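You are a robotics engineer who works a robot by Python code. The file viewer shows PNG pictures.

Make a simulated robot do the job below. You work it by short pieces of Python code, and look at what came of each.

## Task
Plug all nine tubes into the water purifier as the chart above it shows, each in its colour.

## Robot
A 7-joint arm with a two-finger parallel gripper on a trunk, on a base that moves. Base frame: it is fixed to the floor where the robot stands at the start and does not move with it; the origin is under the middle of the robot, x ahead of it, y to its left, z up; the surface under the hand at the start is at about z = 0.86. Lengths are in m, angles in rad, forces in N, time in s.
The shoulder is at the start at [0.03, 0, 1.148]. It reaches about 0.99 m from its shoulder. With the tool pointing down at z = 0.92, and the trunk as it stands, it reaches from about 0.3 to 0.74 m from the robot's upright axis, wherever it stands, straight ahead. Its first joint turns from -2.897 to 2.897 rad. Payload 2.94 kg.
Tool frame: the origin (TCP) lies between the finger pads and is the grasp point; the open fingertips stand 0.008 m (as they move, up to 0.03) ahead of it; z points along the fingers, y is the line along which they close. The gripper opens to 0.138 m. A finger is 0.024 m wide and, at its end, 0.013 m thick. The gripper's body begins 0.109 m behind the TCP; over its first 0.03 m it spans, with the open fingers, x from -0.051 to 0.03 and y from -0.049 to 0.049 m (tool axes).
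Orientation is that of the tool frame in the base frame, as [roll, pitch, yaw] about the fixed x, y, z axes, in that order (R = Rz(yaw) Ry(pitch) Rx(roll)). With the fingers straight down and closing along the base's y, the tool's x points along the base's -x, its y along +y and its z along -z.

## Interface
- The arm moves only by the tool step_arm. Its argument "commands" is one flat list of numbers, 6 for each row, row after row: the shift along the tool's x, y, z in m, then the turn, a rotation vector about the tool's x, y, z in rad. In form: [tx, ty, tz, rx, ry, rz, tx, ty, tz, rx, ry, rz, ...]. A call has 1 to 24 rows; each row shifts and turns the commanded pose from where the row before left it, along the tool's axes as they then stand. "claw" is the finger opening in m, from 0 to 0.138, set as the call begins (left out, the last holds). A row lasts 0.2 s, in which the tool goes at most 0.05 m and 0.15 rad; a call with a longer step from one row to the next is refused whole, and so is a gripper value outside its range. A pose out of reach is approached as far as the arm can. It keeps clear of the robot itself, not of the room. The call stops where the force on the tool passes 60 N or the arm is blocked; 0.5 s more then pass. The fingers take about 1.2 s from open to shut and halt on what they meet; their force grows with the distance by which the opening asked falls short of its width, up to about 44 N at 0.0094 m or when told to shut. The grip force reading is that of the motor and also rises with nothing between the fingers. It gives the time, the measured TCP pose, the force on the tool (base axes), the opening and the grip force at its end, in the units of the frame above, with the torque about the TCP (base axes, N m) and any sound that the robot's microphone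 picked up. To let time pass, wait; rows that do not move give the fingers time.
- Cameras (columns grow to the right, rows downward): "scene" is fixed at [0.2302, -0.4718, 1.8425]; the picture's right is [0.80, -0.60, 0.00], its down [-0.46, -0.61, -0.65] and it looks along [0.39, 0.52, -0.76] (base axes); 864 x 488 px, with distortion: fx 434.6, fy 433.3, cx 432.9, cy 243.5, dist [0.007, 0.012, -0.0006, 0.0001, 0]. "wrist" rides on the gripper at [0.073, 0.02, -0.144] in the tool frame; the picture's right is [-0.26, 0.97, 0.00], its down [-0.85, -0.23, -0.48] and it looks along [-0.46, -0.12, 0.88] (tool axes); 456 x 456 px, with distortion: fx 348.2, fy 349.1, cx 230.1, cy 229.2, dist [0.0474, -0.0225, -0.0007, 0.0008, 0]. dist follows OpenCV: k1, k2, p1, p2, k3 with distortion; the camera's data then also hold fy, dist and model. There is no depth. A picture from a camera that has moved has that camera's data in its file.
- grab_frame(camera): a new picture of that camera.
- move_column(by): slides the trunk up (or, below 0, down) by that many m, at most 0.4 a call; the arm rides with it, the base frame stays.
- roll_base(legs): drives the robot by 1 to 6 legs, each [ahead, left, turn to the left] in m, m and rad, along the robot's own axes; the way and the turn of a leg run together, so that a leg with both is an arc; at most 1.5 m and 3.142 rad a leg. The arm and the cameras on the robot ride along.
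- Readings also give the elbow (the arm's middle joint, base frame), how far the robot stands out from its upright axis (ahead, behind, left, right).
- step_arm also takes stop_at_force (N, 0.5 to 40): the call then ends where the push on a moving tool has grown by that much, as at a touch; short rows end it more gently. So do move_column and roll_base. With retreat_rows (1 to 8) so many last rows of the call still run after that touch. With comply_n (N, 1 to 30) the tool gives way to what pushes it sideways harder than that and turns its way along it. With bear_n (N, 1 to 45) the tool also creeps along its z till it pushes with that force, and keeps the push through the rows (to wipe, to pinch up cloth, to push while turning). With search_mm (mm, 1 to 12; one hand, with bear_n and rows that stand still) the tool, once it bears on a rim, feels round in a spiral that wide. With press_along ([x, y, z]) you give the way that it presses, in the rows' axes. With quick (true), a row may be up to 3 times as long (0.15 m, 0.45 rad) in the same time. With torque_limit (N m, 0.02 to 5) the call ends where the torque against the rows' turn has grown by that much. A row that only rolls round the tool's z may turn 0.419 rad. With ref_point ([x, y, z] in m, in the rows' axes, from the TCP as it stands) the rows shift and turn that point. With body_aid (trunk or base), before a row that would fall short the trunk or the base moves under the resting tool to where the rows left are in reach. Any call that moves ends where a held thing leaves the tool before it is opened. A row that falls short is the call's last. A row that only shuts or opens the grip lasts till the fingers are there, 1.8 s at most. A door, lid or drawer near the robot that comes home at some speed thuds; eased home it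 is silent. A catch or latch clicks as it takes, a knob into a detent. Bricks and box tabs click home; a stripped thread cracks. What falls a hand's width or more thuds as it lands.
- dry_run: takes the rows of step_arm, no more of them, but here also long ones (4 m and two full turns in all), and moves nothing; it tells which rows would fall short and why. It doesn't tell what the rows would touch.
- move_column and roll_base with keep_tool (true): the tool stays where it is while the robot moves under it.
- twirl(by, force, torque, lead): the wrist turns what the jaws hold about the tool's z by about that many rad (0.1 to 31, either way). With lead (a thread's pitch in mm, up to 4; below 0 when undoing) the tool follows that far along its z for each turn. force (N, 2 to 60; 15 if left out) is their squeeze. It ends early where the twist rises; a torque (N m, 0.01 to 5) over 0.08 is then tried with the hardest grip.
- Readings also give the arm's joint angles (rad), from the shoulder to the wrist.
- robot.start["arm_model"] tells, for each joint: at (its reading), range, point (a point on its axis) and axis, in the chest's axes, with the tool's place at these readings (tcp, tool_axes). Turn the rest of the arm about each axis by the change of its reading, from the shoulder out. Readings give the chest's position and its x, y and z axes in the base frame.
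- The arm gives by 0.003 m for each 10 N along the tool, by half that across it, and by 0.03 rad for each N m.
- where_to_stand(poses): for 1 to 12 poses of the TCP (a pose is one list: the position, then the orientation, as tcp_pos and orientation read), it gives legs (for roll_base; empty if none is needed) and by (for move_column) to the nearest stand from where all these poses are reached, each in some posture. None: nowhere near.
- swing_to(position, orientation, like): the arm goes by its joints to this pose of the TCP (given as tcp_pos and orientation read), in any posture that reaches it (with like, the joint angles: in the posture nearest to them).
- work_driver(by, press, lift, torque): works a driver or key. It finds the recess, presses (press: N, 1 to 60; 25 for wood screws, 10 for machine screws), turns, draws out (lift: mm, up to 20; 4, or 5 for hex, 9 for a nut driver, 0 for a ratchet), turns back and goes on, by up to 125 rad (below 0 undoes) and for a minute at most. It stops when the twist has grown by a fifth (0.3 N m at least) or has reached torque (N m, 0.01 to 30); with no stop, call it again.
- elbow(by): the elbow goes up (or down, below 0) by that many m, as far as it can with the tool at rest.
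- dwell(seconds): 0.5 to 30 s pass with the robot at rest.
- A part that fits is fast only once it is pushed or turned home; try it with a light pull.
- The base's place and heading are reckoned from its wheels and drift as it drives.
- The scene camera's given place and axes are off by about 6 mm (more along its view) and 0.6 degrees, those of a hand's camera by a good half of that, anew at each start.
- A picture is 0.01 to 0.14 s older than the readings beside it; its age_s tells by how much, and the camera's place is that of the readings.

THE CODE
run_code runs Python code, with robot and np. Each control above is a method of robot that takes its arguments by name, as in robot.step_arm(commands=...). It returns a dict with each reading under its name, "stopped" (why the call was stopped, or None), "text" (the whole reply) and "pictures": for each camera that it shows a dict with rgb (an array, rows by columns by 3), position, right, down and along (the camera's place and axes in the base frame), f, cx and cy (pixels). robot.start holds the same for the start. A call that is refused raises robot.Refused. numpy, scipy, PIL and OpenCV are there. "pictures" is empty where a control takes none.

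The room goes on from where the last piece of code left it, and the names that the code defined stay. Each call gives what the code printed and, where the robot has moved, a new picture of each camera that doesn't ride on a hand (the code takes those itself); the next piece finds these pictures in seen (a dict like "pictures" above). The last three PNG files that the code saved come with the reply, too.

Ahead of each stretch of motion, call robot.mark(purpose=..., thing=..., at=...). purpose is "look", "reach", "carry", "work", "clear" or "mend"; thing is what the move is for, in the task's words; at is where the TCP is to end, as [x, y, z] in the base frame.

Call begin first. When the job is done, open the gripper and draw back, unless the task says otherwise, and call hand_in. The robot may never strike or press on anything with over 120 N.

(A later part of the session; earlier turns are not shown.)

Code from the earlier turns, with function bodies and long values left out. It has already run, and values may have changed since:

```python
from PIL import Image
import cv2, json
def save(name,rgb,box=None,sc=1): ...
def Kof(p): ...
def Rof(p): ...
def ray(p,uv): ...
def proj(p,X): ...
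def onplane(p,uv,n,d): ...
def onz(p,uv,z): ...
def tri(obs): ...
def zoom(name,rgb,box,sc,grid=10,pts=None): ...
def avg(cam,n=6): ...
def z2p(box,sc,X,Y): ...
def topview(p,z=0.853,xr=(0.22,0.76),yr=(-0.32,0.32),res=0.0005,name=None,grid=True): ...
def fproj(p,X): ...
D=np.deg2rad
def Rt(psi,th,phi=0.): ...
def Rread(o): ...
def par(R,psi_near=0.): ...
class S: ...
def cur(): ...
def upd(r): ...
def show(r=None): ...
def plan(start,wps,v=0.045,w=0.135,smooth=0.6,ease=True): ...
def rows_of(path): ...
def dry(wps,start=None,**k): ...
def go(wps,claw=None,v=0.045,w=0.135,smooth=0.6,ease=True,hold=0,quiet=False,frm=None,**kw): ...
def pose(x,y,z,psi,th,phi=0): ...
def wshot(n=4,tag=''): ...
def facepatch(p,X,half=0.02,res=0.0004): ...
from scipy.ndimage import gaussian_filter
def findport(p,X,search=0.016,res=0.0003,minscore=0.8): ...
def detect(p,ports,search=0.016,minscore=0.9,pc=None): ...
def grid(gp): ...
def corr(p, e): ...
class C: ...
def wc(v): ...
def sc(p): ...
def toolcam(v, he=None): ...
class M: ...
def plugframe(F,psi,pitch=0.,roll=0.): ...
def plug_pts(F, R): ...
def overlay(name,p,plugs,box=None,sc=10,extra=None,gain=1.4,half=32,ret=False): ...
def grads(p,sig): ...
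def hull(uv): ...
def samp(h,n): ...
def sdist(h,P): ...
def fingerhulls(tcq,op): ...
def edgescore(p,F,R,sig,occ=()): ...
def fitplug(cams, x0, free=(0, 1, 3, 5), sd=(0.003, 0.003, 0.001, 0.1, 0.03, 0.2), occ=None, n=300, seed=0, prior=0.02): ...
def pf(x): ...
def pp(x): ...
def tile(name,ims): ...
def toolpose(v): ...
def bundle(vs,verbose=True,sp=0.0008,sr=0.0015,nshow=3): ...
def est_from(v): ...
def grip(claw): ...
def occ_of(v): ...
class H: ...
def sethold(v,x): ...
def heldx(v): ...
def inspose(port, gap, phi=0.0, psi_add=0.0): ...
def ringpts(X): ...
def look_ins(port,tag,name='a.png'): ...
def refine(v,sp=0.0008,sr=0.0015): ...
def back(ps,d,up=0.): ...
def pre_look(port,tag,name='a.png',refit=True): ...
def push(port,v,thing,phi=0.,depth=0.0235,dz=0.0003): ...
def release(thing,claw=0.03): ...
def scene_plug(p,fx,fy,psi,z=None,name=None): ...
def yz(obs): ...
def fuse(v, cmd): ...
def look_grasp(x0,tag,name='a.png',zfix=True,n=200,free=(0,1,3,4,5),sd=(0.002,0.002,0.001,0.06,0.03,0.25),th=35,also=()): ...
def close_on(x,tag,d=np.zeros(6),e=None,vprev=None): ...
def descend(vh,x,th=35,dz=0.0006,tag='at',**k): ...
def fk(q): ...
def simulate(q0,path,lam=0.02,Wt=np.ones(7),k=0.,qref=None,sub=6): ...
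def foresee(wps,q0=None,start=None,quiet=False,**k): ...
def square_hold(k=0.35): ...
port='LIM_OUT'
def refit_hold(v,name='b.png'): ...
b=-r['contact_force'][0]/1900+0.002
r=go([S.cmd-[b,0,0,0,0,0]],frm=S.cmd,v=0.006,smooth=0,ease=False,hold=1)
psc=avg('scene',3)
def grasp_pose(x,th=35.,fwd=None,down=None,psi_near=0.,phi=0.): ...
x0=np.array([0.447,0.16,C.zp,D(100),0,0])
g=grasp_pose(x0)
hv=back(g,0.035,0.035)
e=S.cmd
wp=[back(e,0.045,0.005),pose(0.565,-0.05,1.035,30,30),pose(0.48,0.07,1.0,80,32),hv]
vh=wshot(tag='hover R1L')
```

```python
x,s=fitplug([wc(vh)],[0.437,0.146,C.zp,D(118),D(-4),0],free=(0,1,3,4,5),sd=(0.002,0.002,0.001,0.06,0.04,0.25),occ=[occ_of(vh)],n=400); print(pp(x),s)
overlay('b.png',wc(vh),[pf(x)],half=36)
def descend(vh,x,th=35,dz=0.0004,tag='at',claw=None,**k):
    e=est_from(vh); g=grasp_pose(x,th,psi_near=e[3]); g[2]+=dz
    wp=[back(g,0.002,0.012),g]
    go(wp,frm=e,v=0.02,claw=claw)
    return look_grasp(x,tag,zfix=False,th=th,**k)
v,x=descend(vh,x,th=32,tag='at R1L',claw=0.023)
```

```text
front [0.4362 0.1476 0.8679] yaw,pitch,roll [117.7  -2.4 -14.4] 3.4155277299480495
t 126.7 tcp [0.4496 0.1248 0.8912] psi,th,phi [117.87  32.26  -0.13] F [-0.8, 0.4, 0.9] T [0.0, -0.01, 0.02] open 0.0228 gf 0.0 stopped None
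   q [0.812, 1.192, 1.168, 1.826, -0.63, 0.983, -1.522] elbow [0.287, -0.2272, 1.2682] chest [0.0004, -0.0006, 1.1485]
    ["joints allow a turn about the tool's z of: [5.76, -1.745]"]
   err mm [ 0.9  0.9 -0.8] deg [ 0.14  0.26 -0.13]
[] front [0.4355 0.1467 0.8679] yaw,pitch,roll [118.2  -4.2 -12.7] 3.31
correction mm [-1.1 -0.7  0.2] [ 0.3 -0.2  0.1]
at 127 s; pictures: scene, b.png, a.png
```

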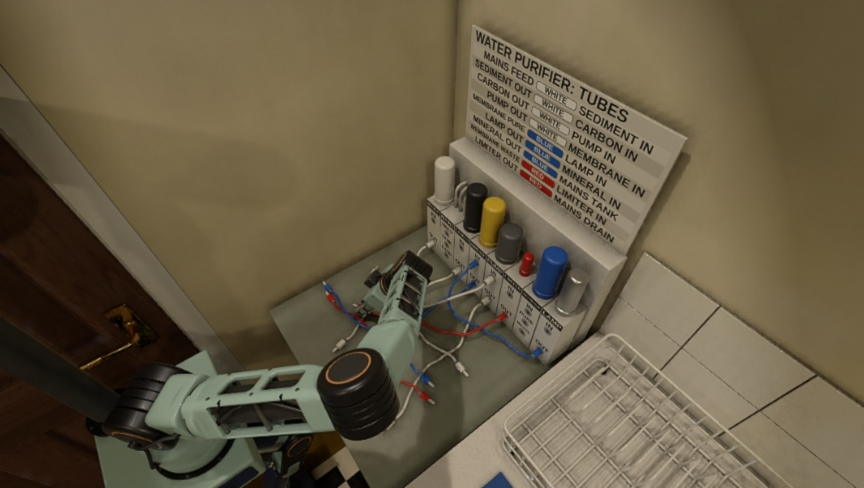

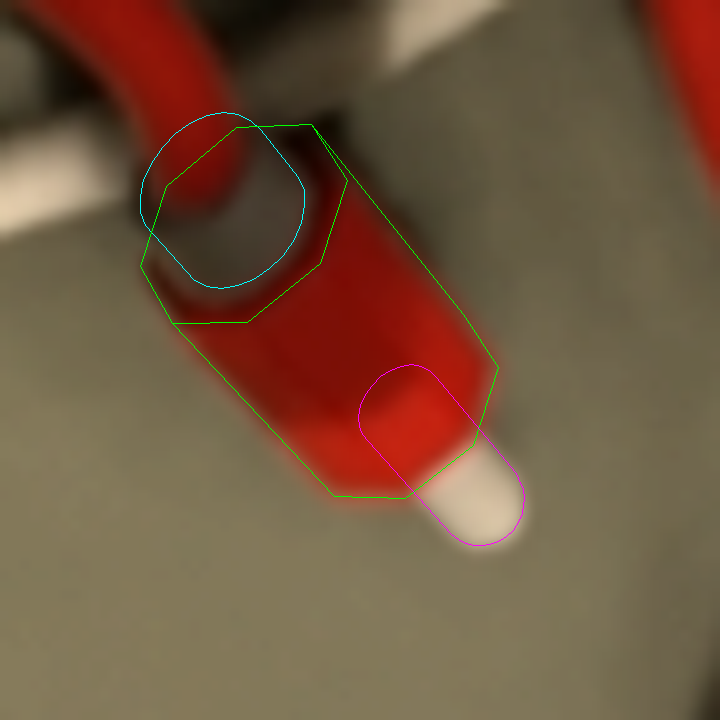

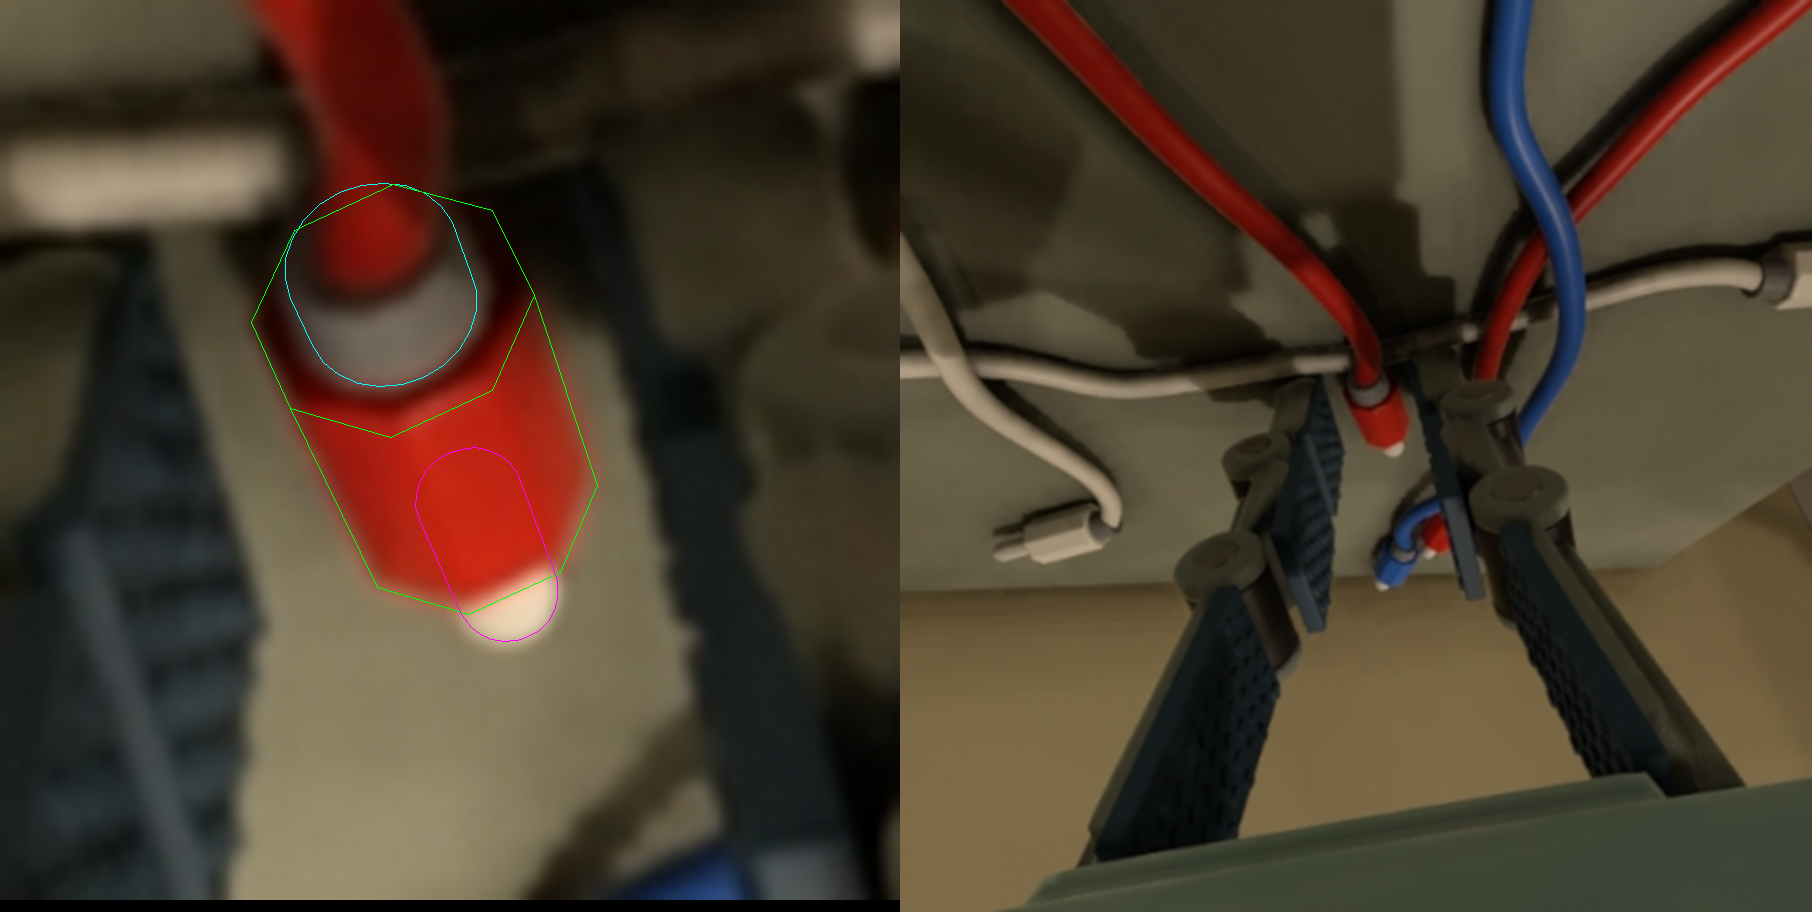

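```python
def margin():
    m=H.F@H.a-np.array([-0.012,0,0.0268])@H.a; print('body front ahead of pad corner: %.1f mm'%(m*1e3)); return m
v,x=close_on(x,'grip R1L'); square_hold()
assert 0.011<S.last['opening']<0.017 and margin()>0.0005
port='DRAIN'; tgt=inspose(port,0.004); print(tgt)
robot.mark(purpose='carry',thing='red tube from LIMITER OUT to MAINS DRAIN',at=[float(x) for x in inspose(port,-0.016)[:3]])
e=est_from(v)
wp=[e+[0.004,-0.002,0.028,0,0,0],pose(0.49,0.13,0.965,82,31),pose(0.575,0.138,0.98,30,32),tgt+[-0.02,0.002,0.015,0,0,0],tgt]
foresee(wp,start=e,v=0.04,w=0.145)
go(wp,frm=e,v=0.04,w=0.145)
v=pre_look(port,'pre '+port)
```

```text
t 127.6 tcp [0.4497 0.1247 0.891 ] psi,th,phi [117.87  32.26  -0.13] F [-0.5, 0.4, 0.8] T [0.01, 0.02, 0.0] open 0.0147 gf 43.2 stopped None
   q [0.812, 1.192, 1.166, 1.826, -0.63, 0.983, -1.522] elbow [0.2834, -0.2231, 1.2687] chest [0.0004, -0.0005, 1.1484]
    ['mean force: [0.04, 0.19, 0.22]', "joints allow a turn about the tool's z of: [5.76, -1.745]"]
front [0.4362 0.1469 0.8679] yaw,pitch,roll [119.3  -4.3 -13.6] 2.94
in hand: front [-0.01    0.0008  0.034 ] axis [-0.803  0.025  0.595] tilt 36.5 side 1.4
body front ahead of pad corner: 2.7 mm
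[ 0.66586944  0.12460094  0.92086519 -0.00882474  0.637495    0.        ]
17 rows; elbow y -0.23..0.11 zmin 1.27; wrist y -0.01..0.13 xmax 0.52; cam xmax 0.51 y -0.03..0.15 zmin 0.972; err 0.0011; max dq 0.26 
    margins [1.96 0.87 1.35 0.51 2.23 1.   1.48] end q [-0.49  0.72 -0.3   1.82 -0.05  0.02  0.39] elbow [0.26 0.11 1.4 ]
t 131.5 tcp [0.6646 0.125  0.9193] psi,th,phi [-0.69 36.84  0.12] F [-1.2, -0.4, 0.3] T [0.0, -0.01, 0.0] open 0.0147 gf 43.5 stopped None
   q [-0.497, 0.721, -0.305, 1.822, -0.038, 0.005, 0.38] elbow [0.2682, 0.1145, 1.3969] chest [0.0001, -0.0005, 1.1489]
    ["joints allow a turn about the tool's z of: [4.014, -4.712]"]
   err mm [-1.3  0.4 -1.6] deg [-0.18  0.32  0.12]
[] front [0.6929 0.1255 0.8979] yaw,pitch,roll [ -0.1   0.3 -13.6] tip-port mm [-5.3  0.1 -1.5]
at 132 s; pictures: scene, b.png, a.png
```

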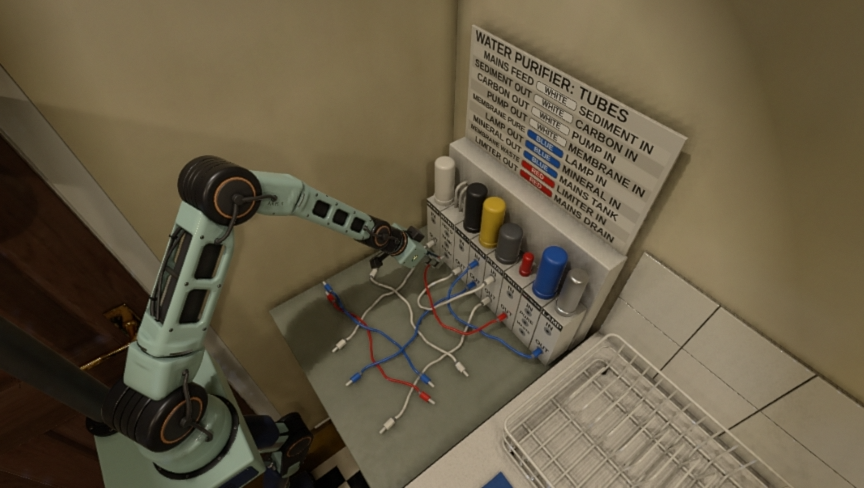

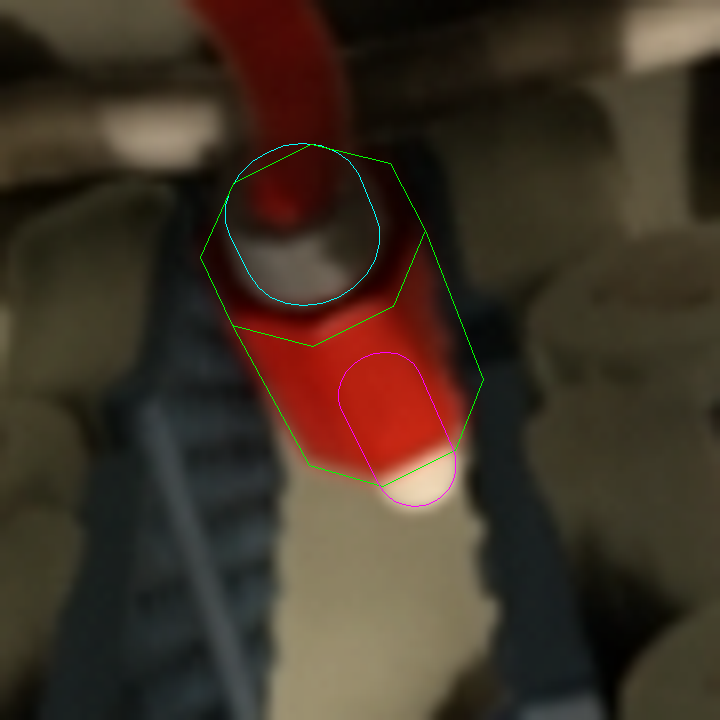

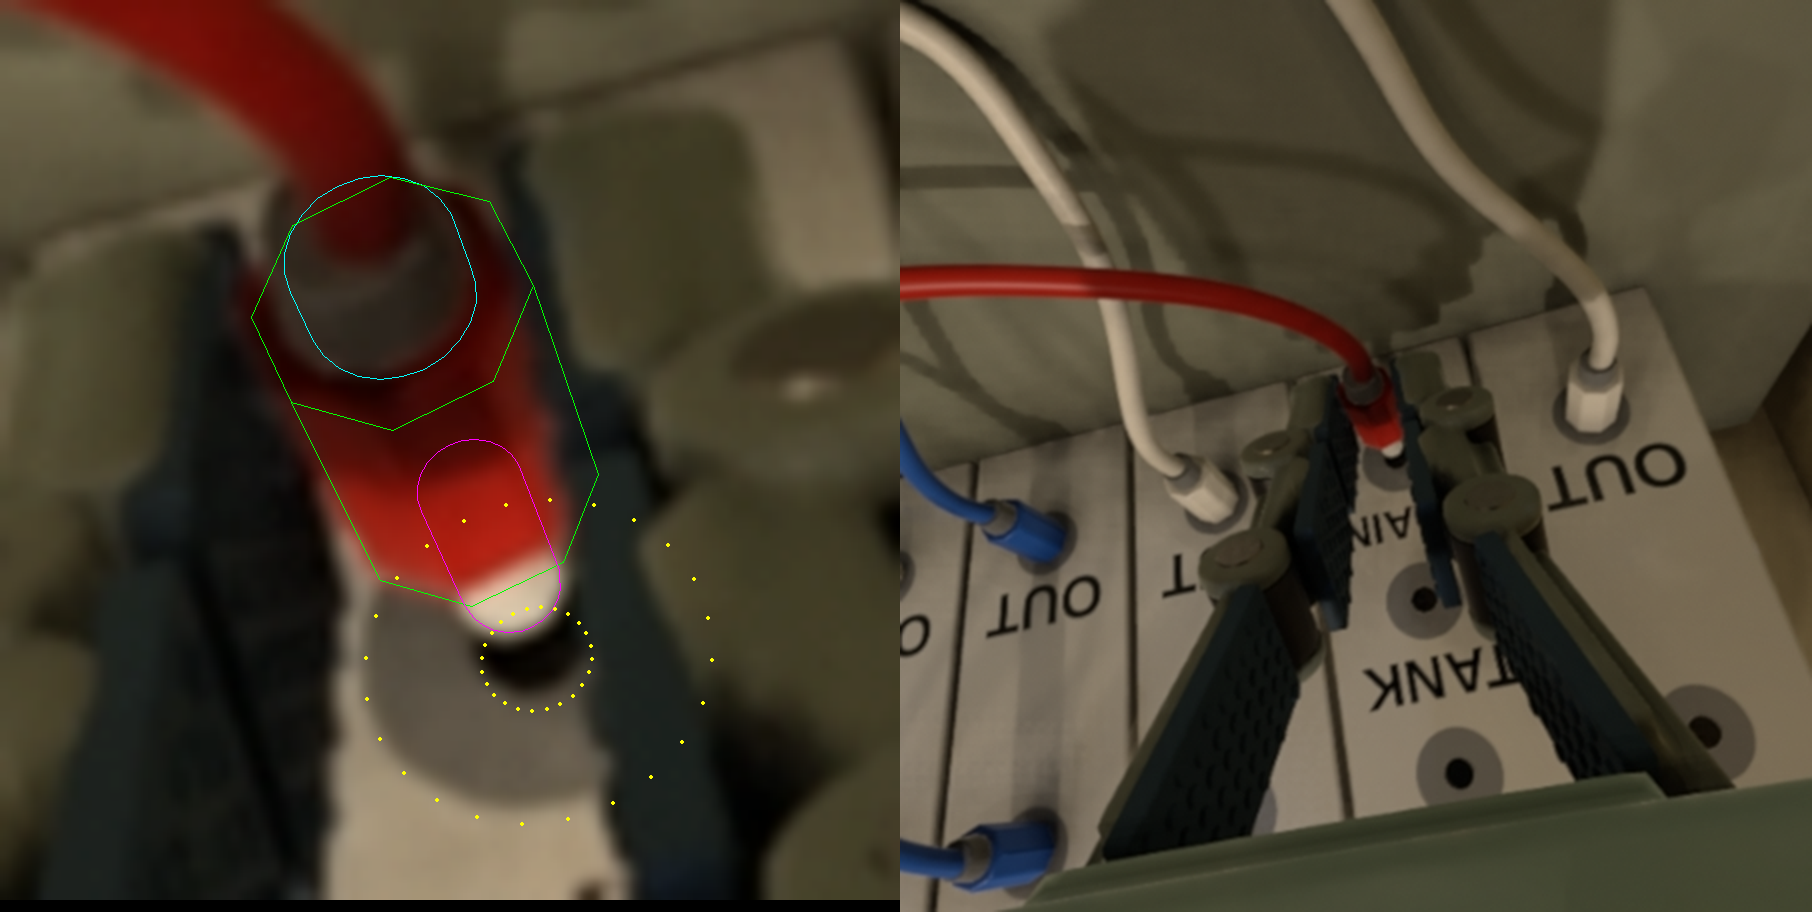

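```python
def findhole(p,X,search=0.003,res=0.0002,rad=0.006):
    uv=fproj(p,X)[0]
    if not(8<uv[0]<448 and 8<uv[1]<448): return None
    dist=np.linalg.norm(X-p['position']); blur=max(0.9*dist/p['f']/res,1.)
    im,g=facepatch(p,X,search+rad+0.0003,res); im=im.astype(np.float32).mean(2)
    n=int(rad/res); yy,zz=np.meshgrid(np.arange(-n,n+1)*res,np.arange(-n,n+1)*res); rr=np.hypot(yy,zz)
    t=gaussian_filter(np.where(rr<0.0033,0.15,0.65).astype(np.float32),blur); m=(rr<rad).astype(np.float32)
    c=np.nan_to_num(cv2.matchTemplate(im,t,cv2.TM_CCOEFF_NORMED,mask=m),nan=-1,posinf=-1,neginf=-1)
    i,j=np.unravel_index(c.argmax(),c.shape)
    if c[i,j]<0.965 or i in(0,c.shape[0]-1) or j in (0,c.shape[1]-1): return None
    return fproj(p,np.array([X[0],X[1]-(g[0]+(j+n)*res),X[2]-(g[0]+(i+n)*res)]))[0],float(c[i,j])
filled=['SED_OUT','CAR_OUT','MIN_OUT','PUMP_OUT','MIN_IN','LAMP_OUT','PUMP_IN','LIM_OUT']
def more_holes(v):
    q=wc(v)
    for k,X in C.ports.items():
        if k in filled or k in v['obs']: continue
        r=findhole(q,X)
        if r: v['obs'][k]=r[0]
    refine(v); return list(v['obs'])
def pre_look(port,tag,name='a.png',v=None):
    if v is None: v=wshot(tag=tag); detect(v,{k:X for k,X in C.ports.items() if k not in filled},0.006,minscore=0.95,pc=wc(v)); refine(v)
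    d=more_holes(v); fuse(v,S.cmd)
    q=wc(v); xh=heldx(v); tip=xh[:3]+M.SL*pf(xh)[1][:,0]
    print(d,pp(xh),'tip-port mm',((tip-C.ports[port])*1e3).round(1))
    tile(name,[overlay('',q,[pf(xh)],ret=True,sc=10,half=45,extra=ringpts(C.ports[port])),Image.fromarray(v['rgb']).resize((912,912),Image.LANCZOS)])
    return v
v=pre_look(port,'',v=v)
assert len(v['obs'])>0
ok=push(port,v,'red tube into MAINS DRAIN',dz=0.0002)
assert ok
filled.append(port)
release('red tube in MAINS DRAIN')
psc=avg('scene',3); topview(sc(psc),z=C.zt+0.006,name='c.png')
```

```text
['FEED'] front [0.6929 0.1256 0.8988] yaw,pitch,roll [ -0.1   0.3 -13.6] tip-port mm [-5.2  0.2 -0.6]
t 133.9 tcp [0.6869 0.1256 0.9212] psi,th,phi [-0.35 35.7  -0.54] F [-15.6, -1.4, 3.1] T [-0.04, 0.2, 0.1] open 0.0147 gf 43.7 stopped None
   q [-0.454, 0.763, -0.272, 1.714, -0.045, 0.089, 0.361] elbow [0.2797, 0.112, 1.3876] chest [-0.0011, 0.0, 1.1489]
    ["joints allow a turn about the tool's z of: [3.84, -4.538]", 'heard: snap']
   err mm [-6.5  1.   0.1] deg [ 0.15 -0.83 -0.54]
snap True tip-port mm [16.7  0.9 -0.3]
t 134.7 tcp [0.6867 0.1253 0.921 ] psi,th,phi [-0.23 36.27 -0.03] F [2.6, -0.7, -1.2] T [-0.01, 0.01, 0.04] open 0.0147 gf 43.7 stopped None
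   q [-0.449, 0.752, -0.267, 1.735, -0.045, 0.065, 0.36] elbow [0.279, 0.1089, 1.3909] chest [-0.0, -0.0008, 1.1492]
    ["joints allow a turn about the tool's z of: [3.84, -4.538]"]
   err mm [ 3.5  0.7 -0.1] deg [ 0.28 -0.26 -0.03]
after pull: tip-port mm [16.7  0.9 -0.1]
released 0.0296 [-0.2, -0.5, 1.5]
at 135 s; pictures: scene, a.png, c.png
```

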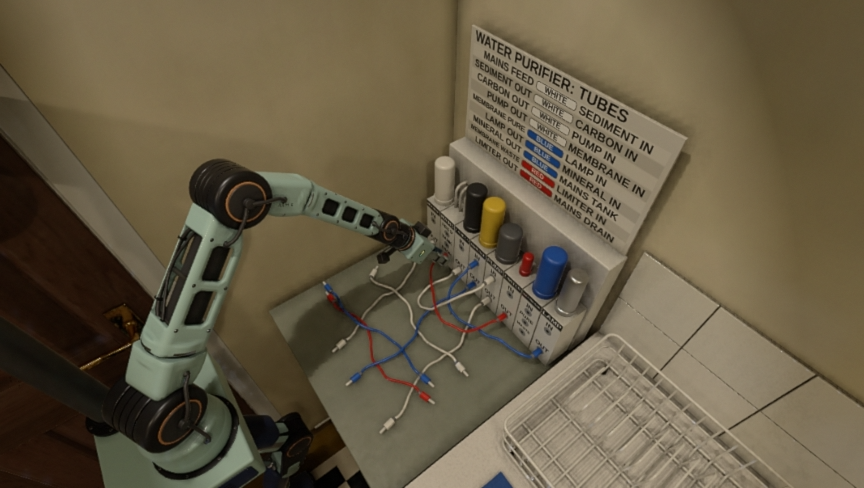

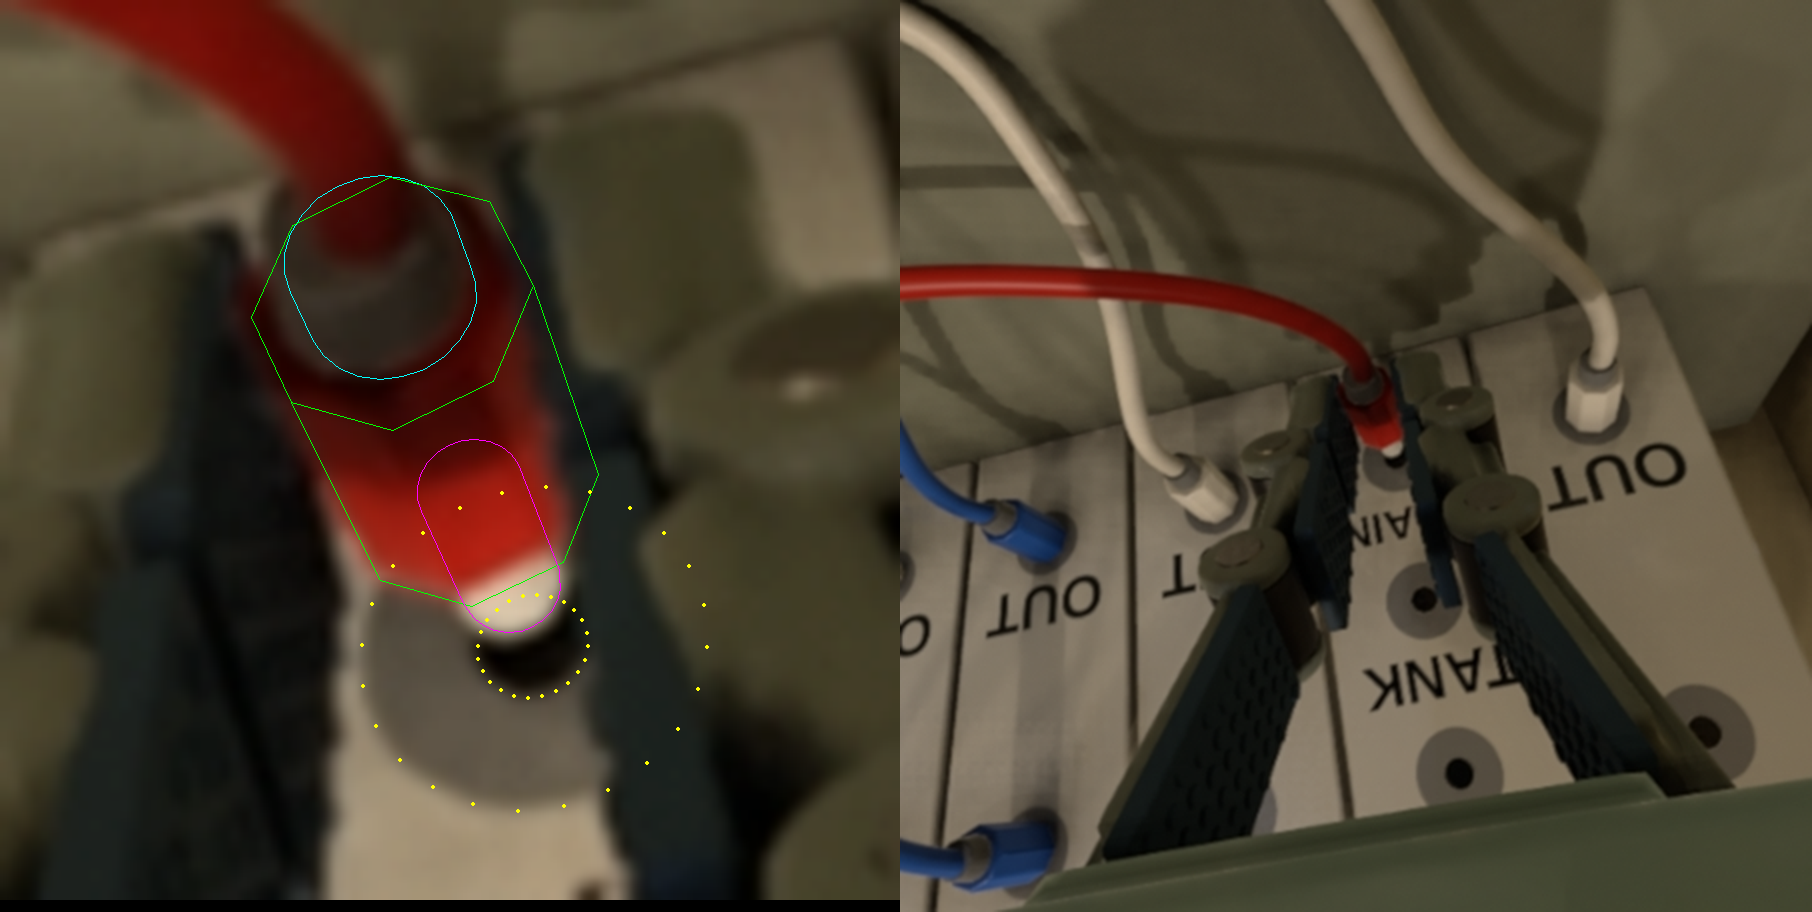

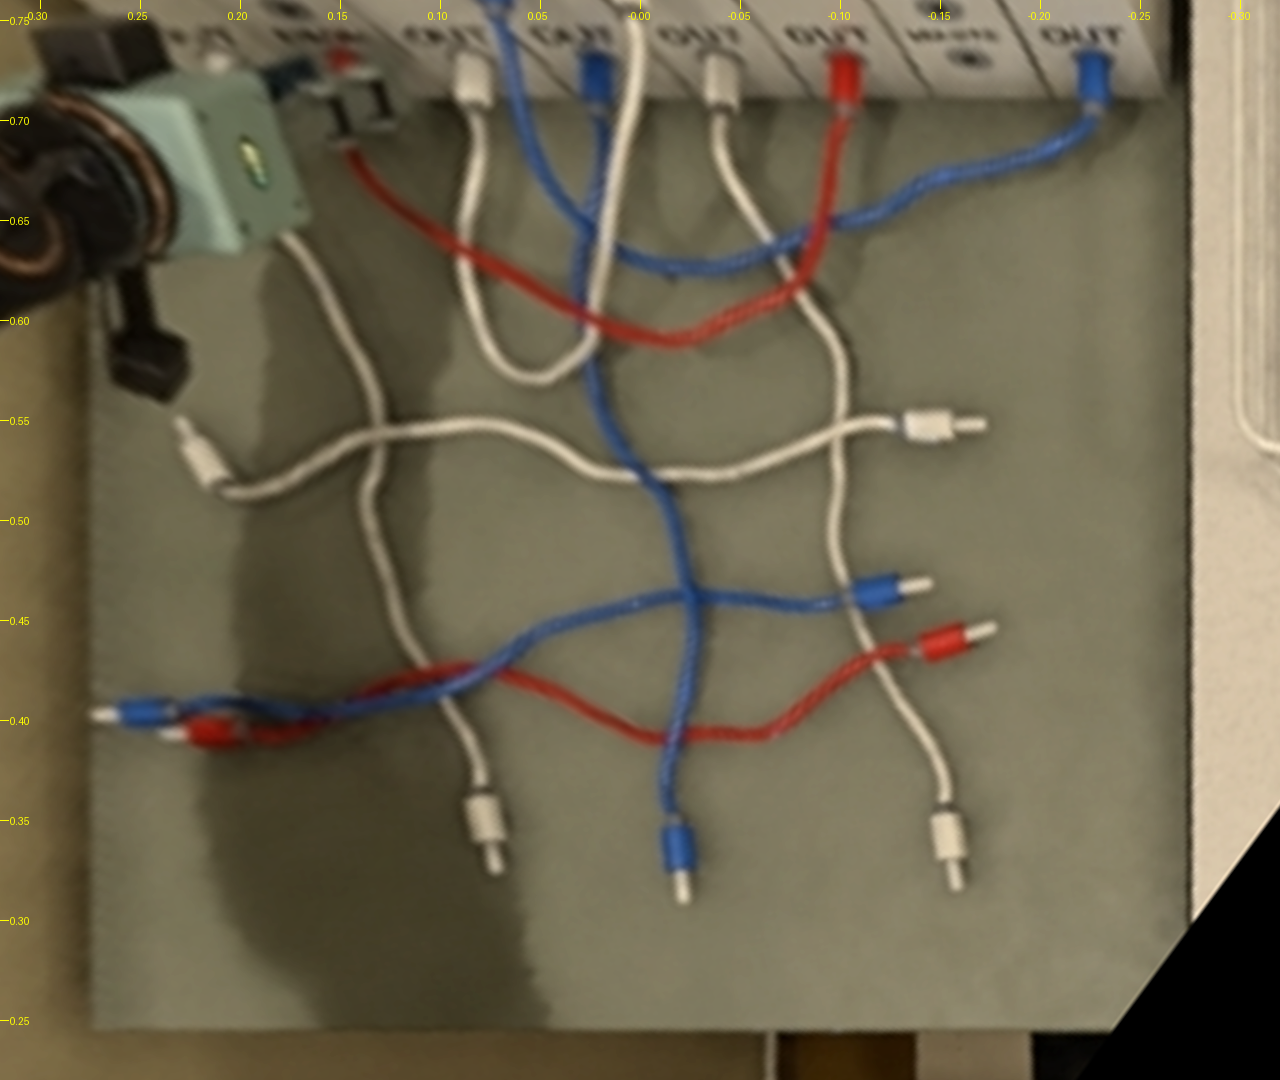

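```python
x0=scene_plug(psc,0.324,-0.0205,187,name='a.png'); x0[0]-=0.002; x0[1]-=0.001
g=grasp_pose(x0,psi_near=3); hv=back(g,0.02,0.022); print(g)
e=S.cmd
tg=np.r_[C.ports['TANK']+[-0.047,0,0.023],0,D(35),0]
for mid in ([pose(0.53,0.10,1.02,65,28)],[pose(0.53,0.10,1.02,65,35)]):
    wp=[back(e,0.045,0.005)]+mid+[hv]
    qe=foresee(wp+[g],w=0.145)
    foresee([g+[0.005,0,0.03,0,0,0],pose(0.41,0.04,0.98,135,31),pose(0.52,0.125,1.01,62,30),pose(0.62,0.13,0.99,12,34),tg],q0=qe,start=g)
    dry(wp+[g],start=e,w=0.145)
```

```text
scene fit front [ 0.3248 -0.0201  0.8679] yaw,pitch,roll [186.9   0.    0. ] 3.5
[ 0.35020276 -0.0177532   0.89131377  3.26248109  0.61086524  0.        ]
26 rows; elbow y -0.24..0.11 zmin 1.26; wrist y -0.07..0.13 xmax 0.54; cam xmax 0.54 y -0.09..0.15 zmin 0.965; err 0.0019; max dq 0.27 
    margins [1.88 0.85 1.32 0.59 1.97 0.38 0.54] end q [ 0.83  1.21  1.18  1.87 -0.89  1.57 -2.45] elbow [ 0.28 -0.23  1.26]
26 rows; elbow y -0.24..0.09 zmin 1.26; wrist y -0.06..0.13 xmax 0.52; cam xmax 0.52 y -0.08..0.15 zmin 0.965; err 0.0000; max dq 0.25 
    margins [1.85 0.85 1.28 0.54 1.97 0.41 0.55] end q [-0.44  0.62 -0.24  1.78 -0.15  0.16  0.43] elbow [0.25 0.09 1.42]
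26 rows; every row is in reach
26 rows; elbow y -0.27..0.11 zmin 1.23; wrist y -0.09..0.13 xmax 0.55; cam xmax 0.54 y -0.10..0.15 zmin 0.965; err 0.0019; max dq 0.29 
    margins [1.79 0.74 1.21 0.54 1.89 0.3  0.61] end q [ 0.87  1.32  1.28  1.87 -0.97  1.66 -2.38] elbow [ 0.28 -0.25  1.23]
26 rows; elbow y -0.26..0.08 zmin 1.23; wrist y -0.06..0.13 xmax 0.52; cam xmax 0.52 y -0.08..0.15 zmin 0.965; err 0.0000; max dq 0.25 
    margins [1.81 0.74 1.17 0.54 1.89 0.32 0.62] end q [-0.36  0.61 -0.14  1.78 -0.44  0.18  0.69] elbow [0.25 0.08 1.42]
26 rows; every row is in reach
at 135 s; pictures: scene, a.png
```

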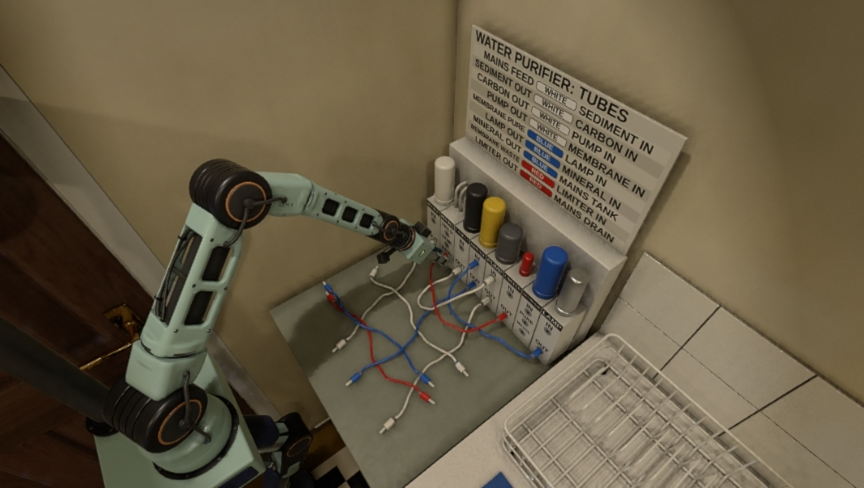

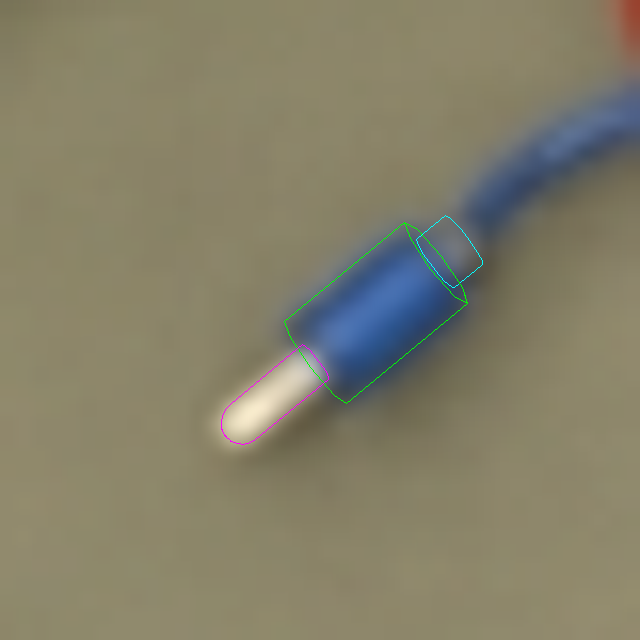

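```python
robot.mark(purpose='reach',thing='blue tube from MINERAL OUT, free plug',at=[float(x) for x in g[:3]])
wp=[back(e,0.04,0.005),pose(0.53,0.10,1.02,65,28),hv]
foresee(wp,w=0.148)
go(wp,frm=e,w=0.148)
vh,x=look_grasp(x0,'hover B3N',sd=(0.002,0.002,0.001,0.05,0.03,0.25),n=300)
```

```text
25 rows; elbow y -0.24..0.11 zmin 1.28; wrist y -0.07..0.13 xmax 0.54; cam xmax 0.54 y -0.09..0.15 zmin 0.991; err 0.0019; max dq 0.27 
    margins [1.87 0.89 1.31 0.59 2.03 0.37 0.54] end q [ 0.83  1.17  1.24  1.83 -0.84  1.64 -2.46] elbow [ 0.28 -0.23  1.28]
t 141.0 tcp [ 0.3638 -0.0174  0.9309] psi,th,phi [187.37  35.01  -0.03] F [0.1, -0.9, 0.1] T [0.01, -0.02, -0.04] open 0.0296 gf 0.1 stopped None
   q [0.826, 1.171, 1.248, 1.82, -0.838, 1.656, -2.47] elbow [0.2819, -0.2231, 1.2755] chest [0.0004, -0.0006, 1.146]
    ["joints allow a turn about the tool's z of: [6.283, -0.698]"]
   err mm [ 2.2 -1.   1.2] deg [ 0.45  0.01 -0.03]
[] front [ 0.3222 -0.0223  0.8679] yaw,pitch,roll [187.3   0.7 -10. ] 3.56
correction mm [-13.8  -1.1 -39.3] [ 0. -0.  0.]
at 141 s; pictures: scene, a.png
```

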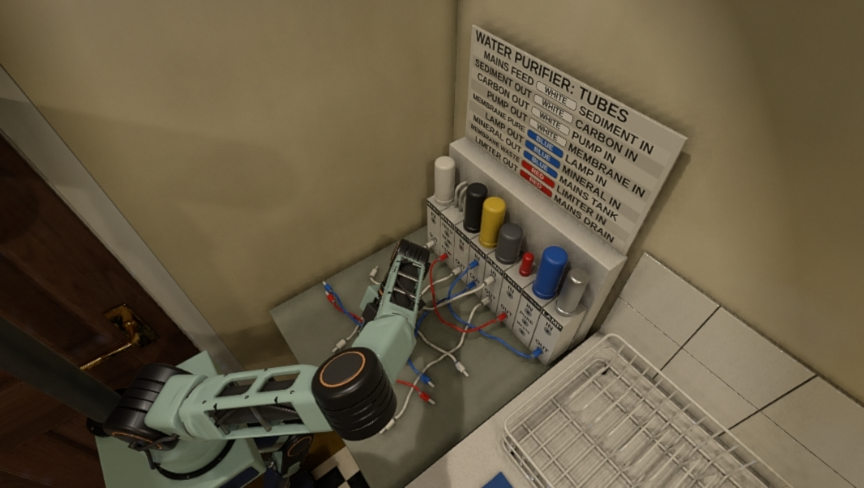

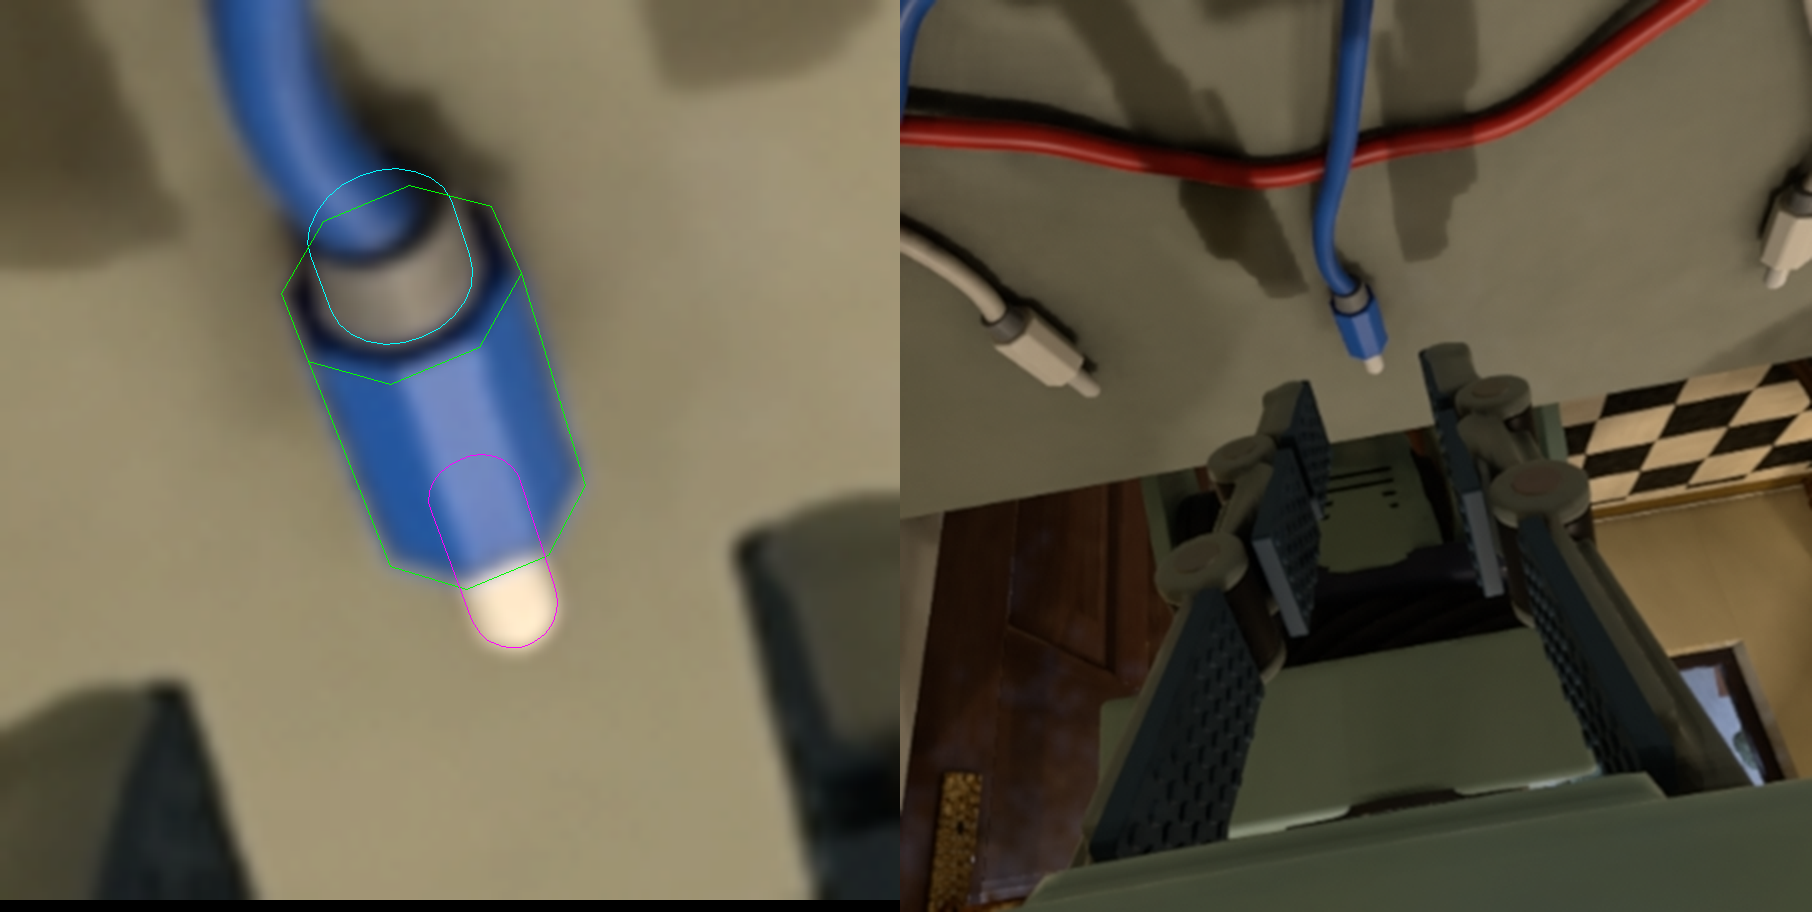

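```python
def settle_close(v,x,tag,th=35):
    e=est_from(v); g=grasp_pose(x,th,psi_near=e[3]); d=(g-e); a=np.array([np.cos(e[3]),np.sin(e[3]),0]); al=d[:3]@a
    need=al<-0.0011 or al>0.0022 or d[2]<-0.0018
    dd=np.r_[d[0],d[1],d[2]+0.0005,0,0,0] if need else np.zeros(6)
    print('along %.1f mm, adjust'%(al*1e3),need)
    v,x=close_on(x,tag,d=dd,e=e); square_hold()
    assert 0.011<S.last['opening']<0.017 and margin()>0.0004
    return v,x
v,x=descend(vh,x,tag='at B3N',dz=0.0002,name='c.png')
v,x=settle_close(v,x,'grip B3N')
port='TANK'; tgt=inspose(port,0.004); print(tgt)
robot.mark(purpose='carry',thing='blue tube from MINERAL OUT to MAINS TANK',at=[float(x) for x in inspose(port,-0.016)[:3]])
e=est_from(v)
wp=[e+[0.005,0.002,0.026,D(-4),0,0],pose(0.41,0.04,0.975,136,31),pose(0.52,0.125,1.01,62,30),pose(0.62,0.13,0.99,10,34),tgt-[0.008,0,-0.001,0,0,0],tgt]
foresee(wp,start=e,v=0.045,w=0.148)
go(wp,frm=e,v=0.045,w=0.148)
v=pre_look(port,'pre '+port)
```

```text
t 142.3 tcp [ 0.3497 -0.0168  0.8915] psi,th,phi [187.14  35.29  -0.03] F [0.0, 0.5, -0.2] T [0.03, 0.02, 0.01] open 0.0296 gf 0.0 stopped None
   q [0.827, 1.213, 1.19, 1.871, -0.89, 1.58, -2.449] elbow [0.2837, -0.2291, 1.2631] chest [0.0005, -0.0005, 1.1461]
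    ["joints allow a turn about the tool's z of: [6.283, -0.698]"]
   err mm [ 0.1  2.  -0. ] deg [-0.14  0.29 -0.03]
[] front [ 0.3245 -0.0219  0.8679] yaw,pitch,roll [187.1   1.   -9.2] 3.46
correction mm [ 1.7 -0.5 -0.6] [-0.1 -0.2  0. ]
along -1.6 mm, adjust True
t 143.7 tcp [ 0.3532 -0.0183  0.8923] psi,th,phi [187.14  35.29  -0.03] F [0.2, 0.3, -0.5] T [-0.01, 0.04, -0.01] open 0.0147 gf 43.5 stopped None
   q [0.824, 1.215, 1.189, 1.864, -0.89, 1.581, -2.45] elbow [0.2838, -0.2277, 1.2609] chest [0.0005, -0.0005, 1.1461]
    ['mean force: [0.04, -0.02, 0.13]', "joints allow a turn about the tool's z of: [6.283, -0.698]"]
front [ 0.3248 -0.0227  0.8679] yaw,pitch,roll [188.    0.3 -10.4] 2.96
in hand: front [-0.009   0.0007  0.036 ] axis [-0.82   0.014  0.572] tilt 34.9 side 0.8
body front ahead of pad corner: 2.8 mm
[ 0.66615643  0.12468809  0.96896585 -0.00491422  0.60892518  0.        ]
25 rows; elbow y -0.24..0.09 zmin 1.26; wrist y -0.06..0.13 xmax 0.52; cam xmax 0.52 y -0.08..0.15 zmin 0.968; err 0.0026; max dq 0.26 
    margins [1.85 0.84 1.28 0.54 1.97 0.41 0.55] end q [-0.43  0.62 -0.23  1.78 -0.17  0.17  0.45] elbow [0.25 0.09 1.42]
t 149.7 tcp [0.6641 0.1249 0.9707] psi,th,phi [-0.53 35.07 -0.22] F [-0.2, 0.2, 0.0] T [-0.01, 0.06, 0.01] open 0.0147 gf 45.0 stopped None
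   q [-0.457, 0.613, -0.257, 1.791, -0.157, 0.166, 0.445] elbow [0.2427, 0.0976, 1.4226] chest [-0.0005, 0.0005, 1.1472]
    ["joints allow a turn about the tool's z of: [3.665, -4.363]"]
   err mm [-2.1  0.2  1.7] deg [-0.25  0.18 -0.22]
['SED_IN'] front [0.6927 0.125  0.9464] yaw,pitch,roll [ -0.1   0.2 -10.4] tip-port mm [-5.5 -0.4  1.9]
at 150 s; pictures: scene, c.png, b.png, a.png
```

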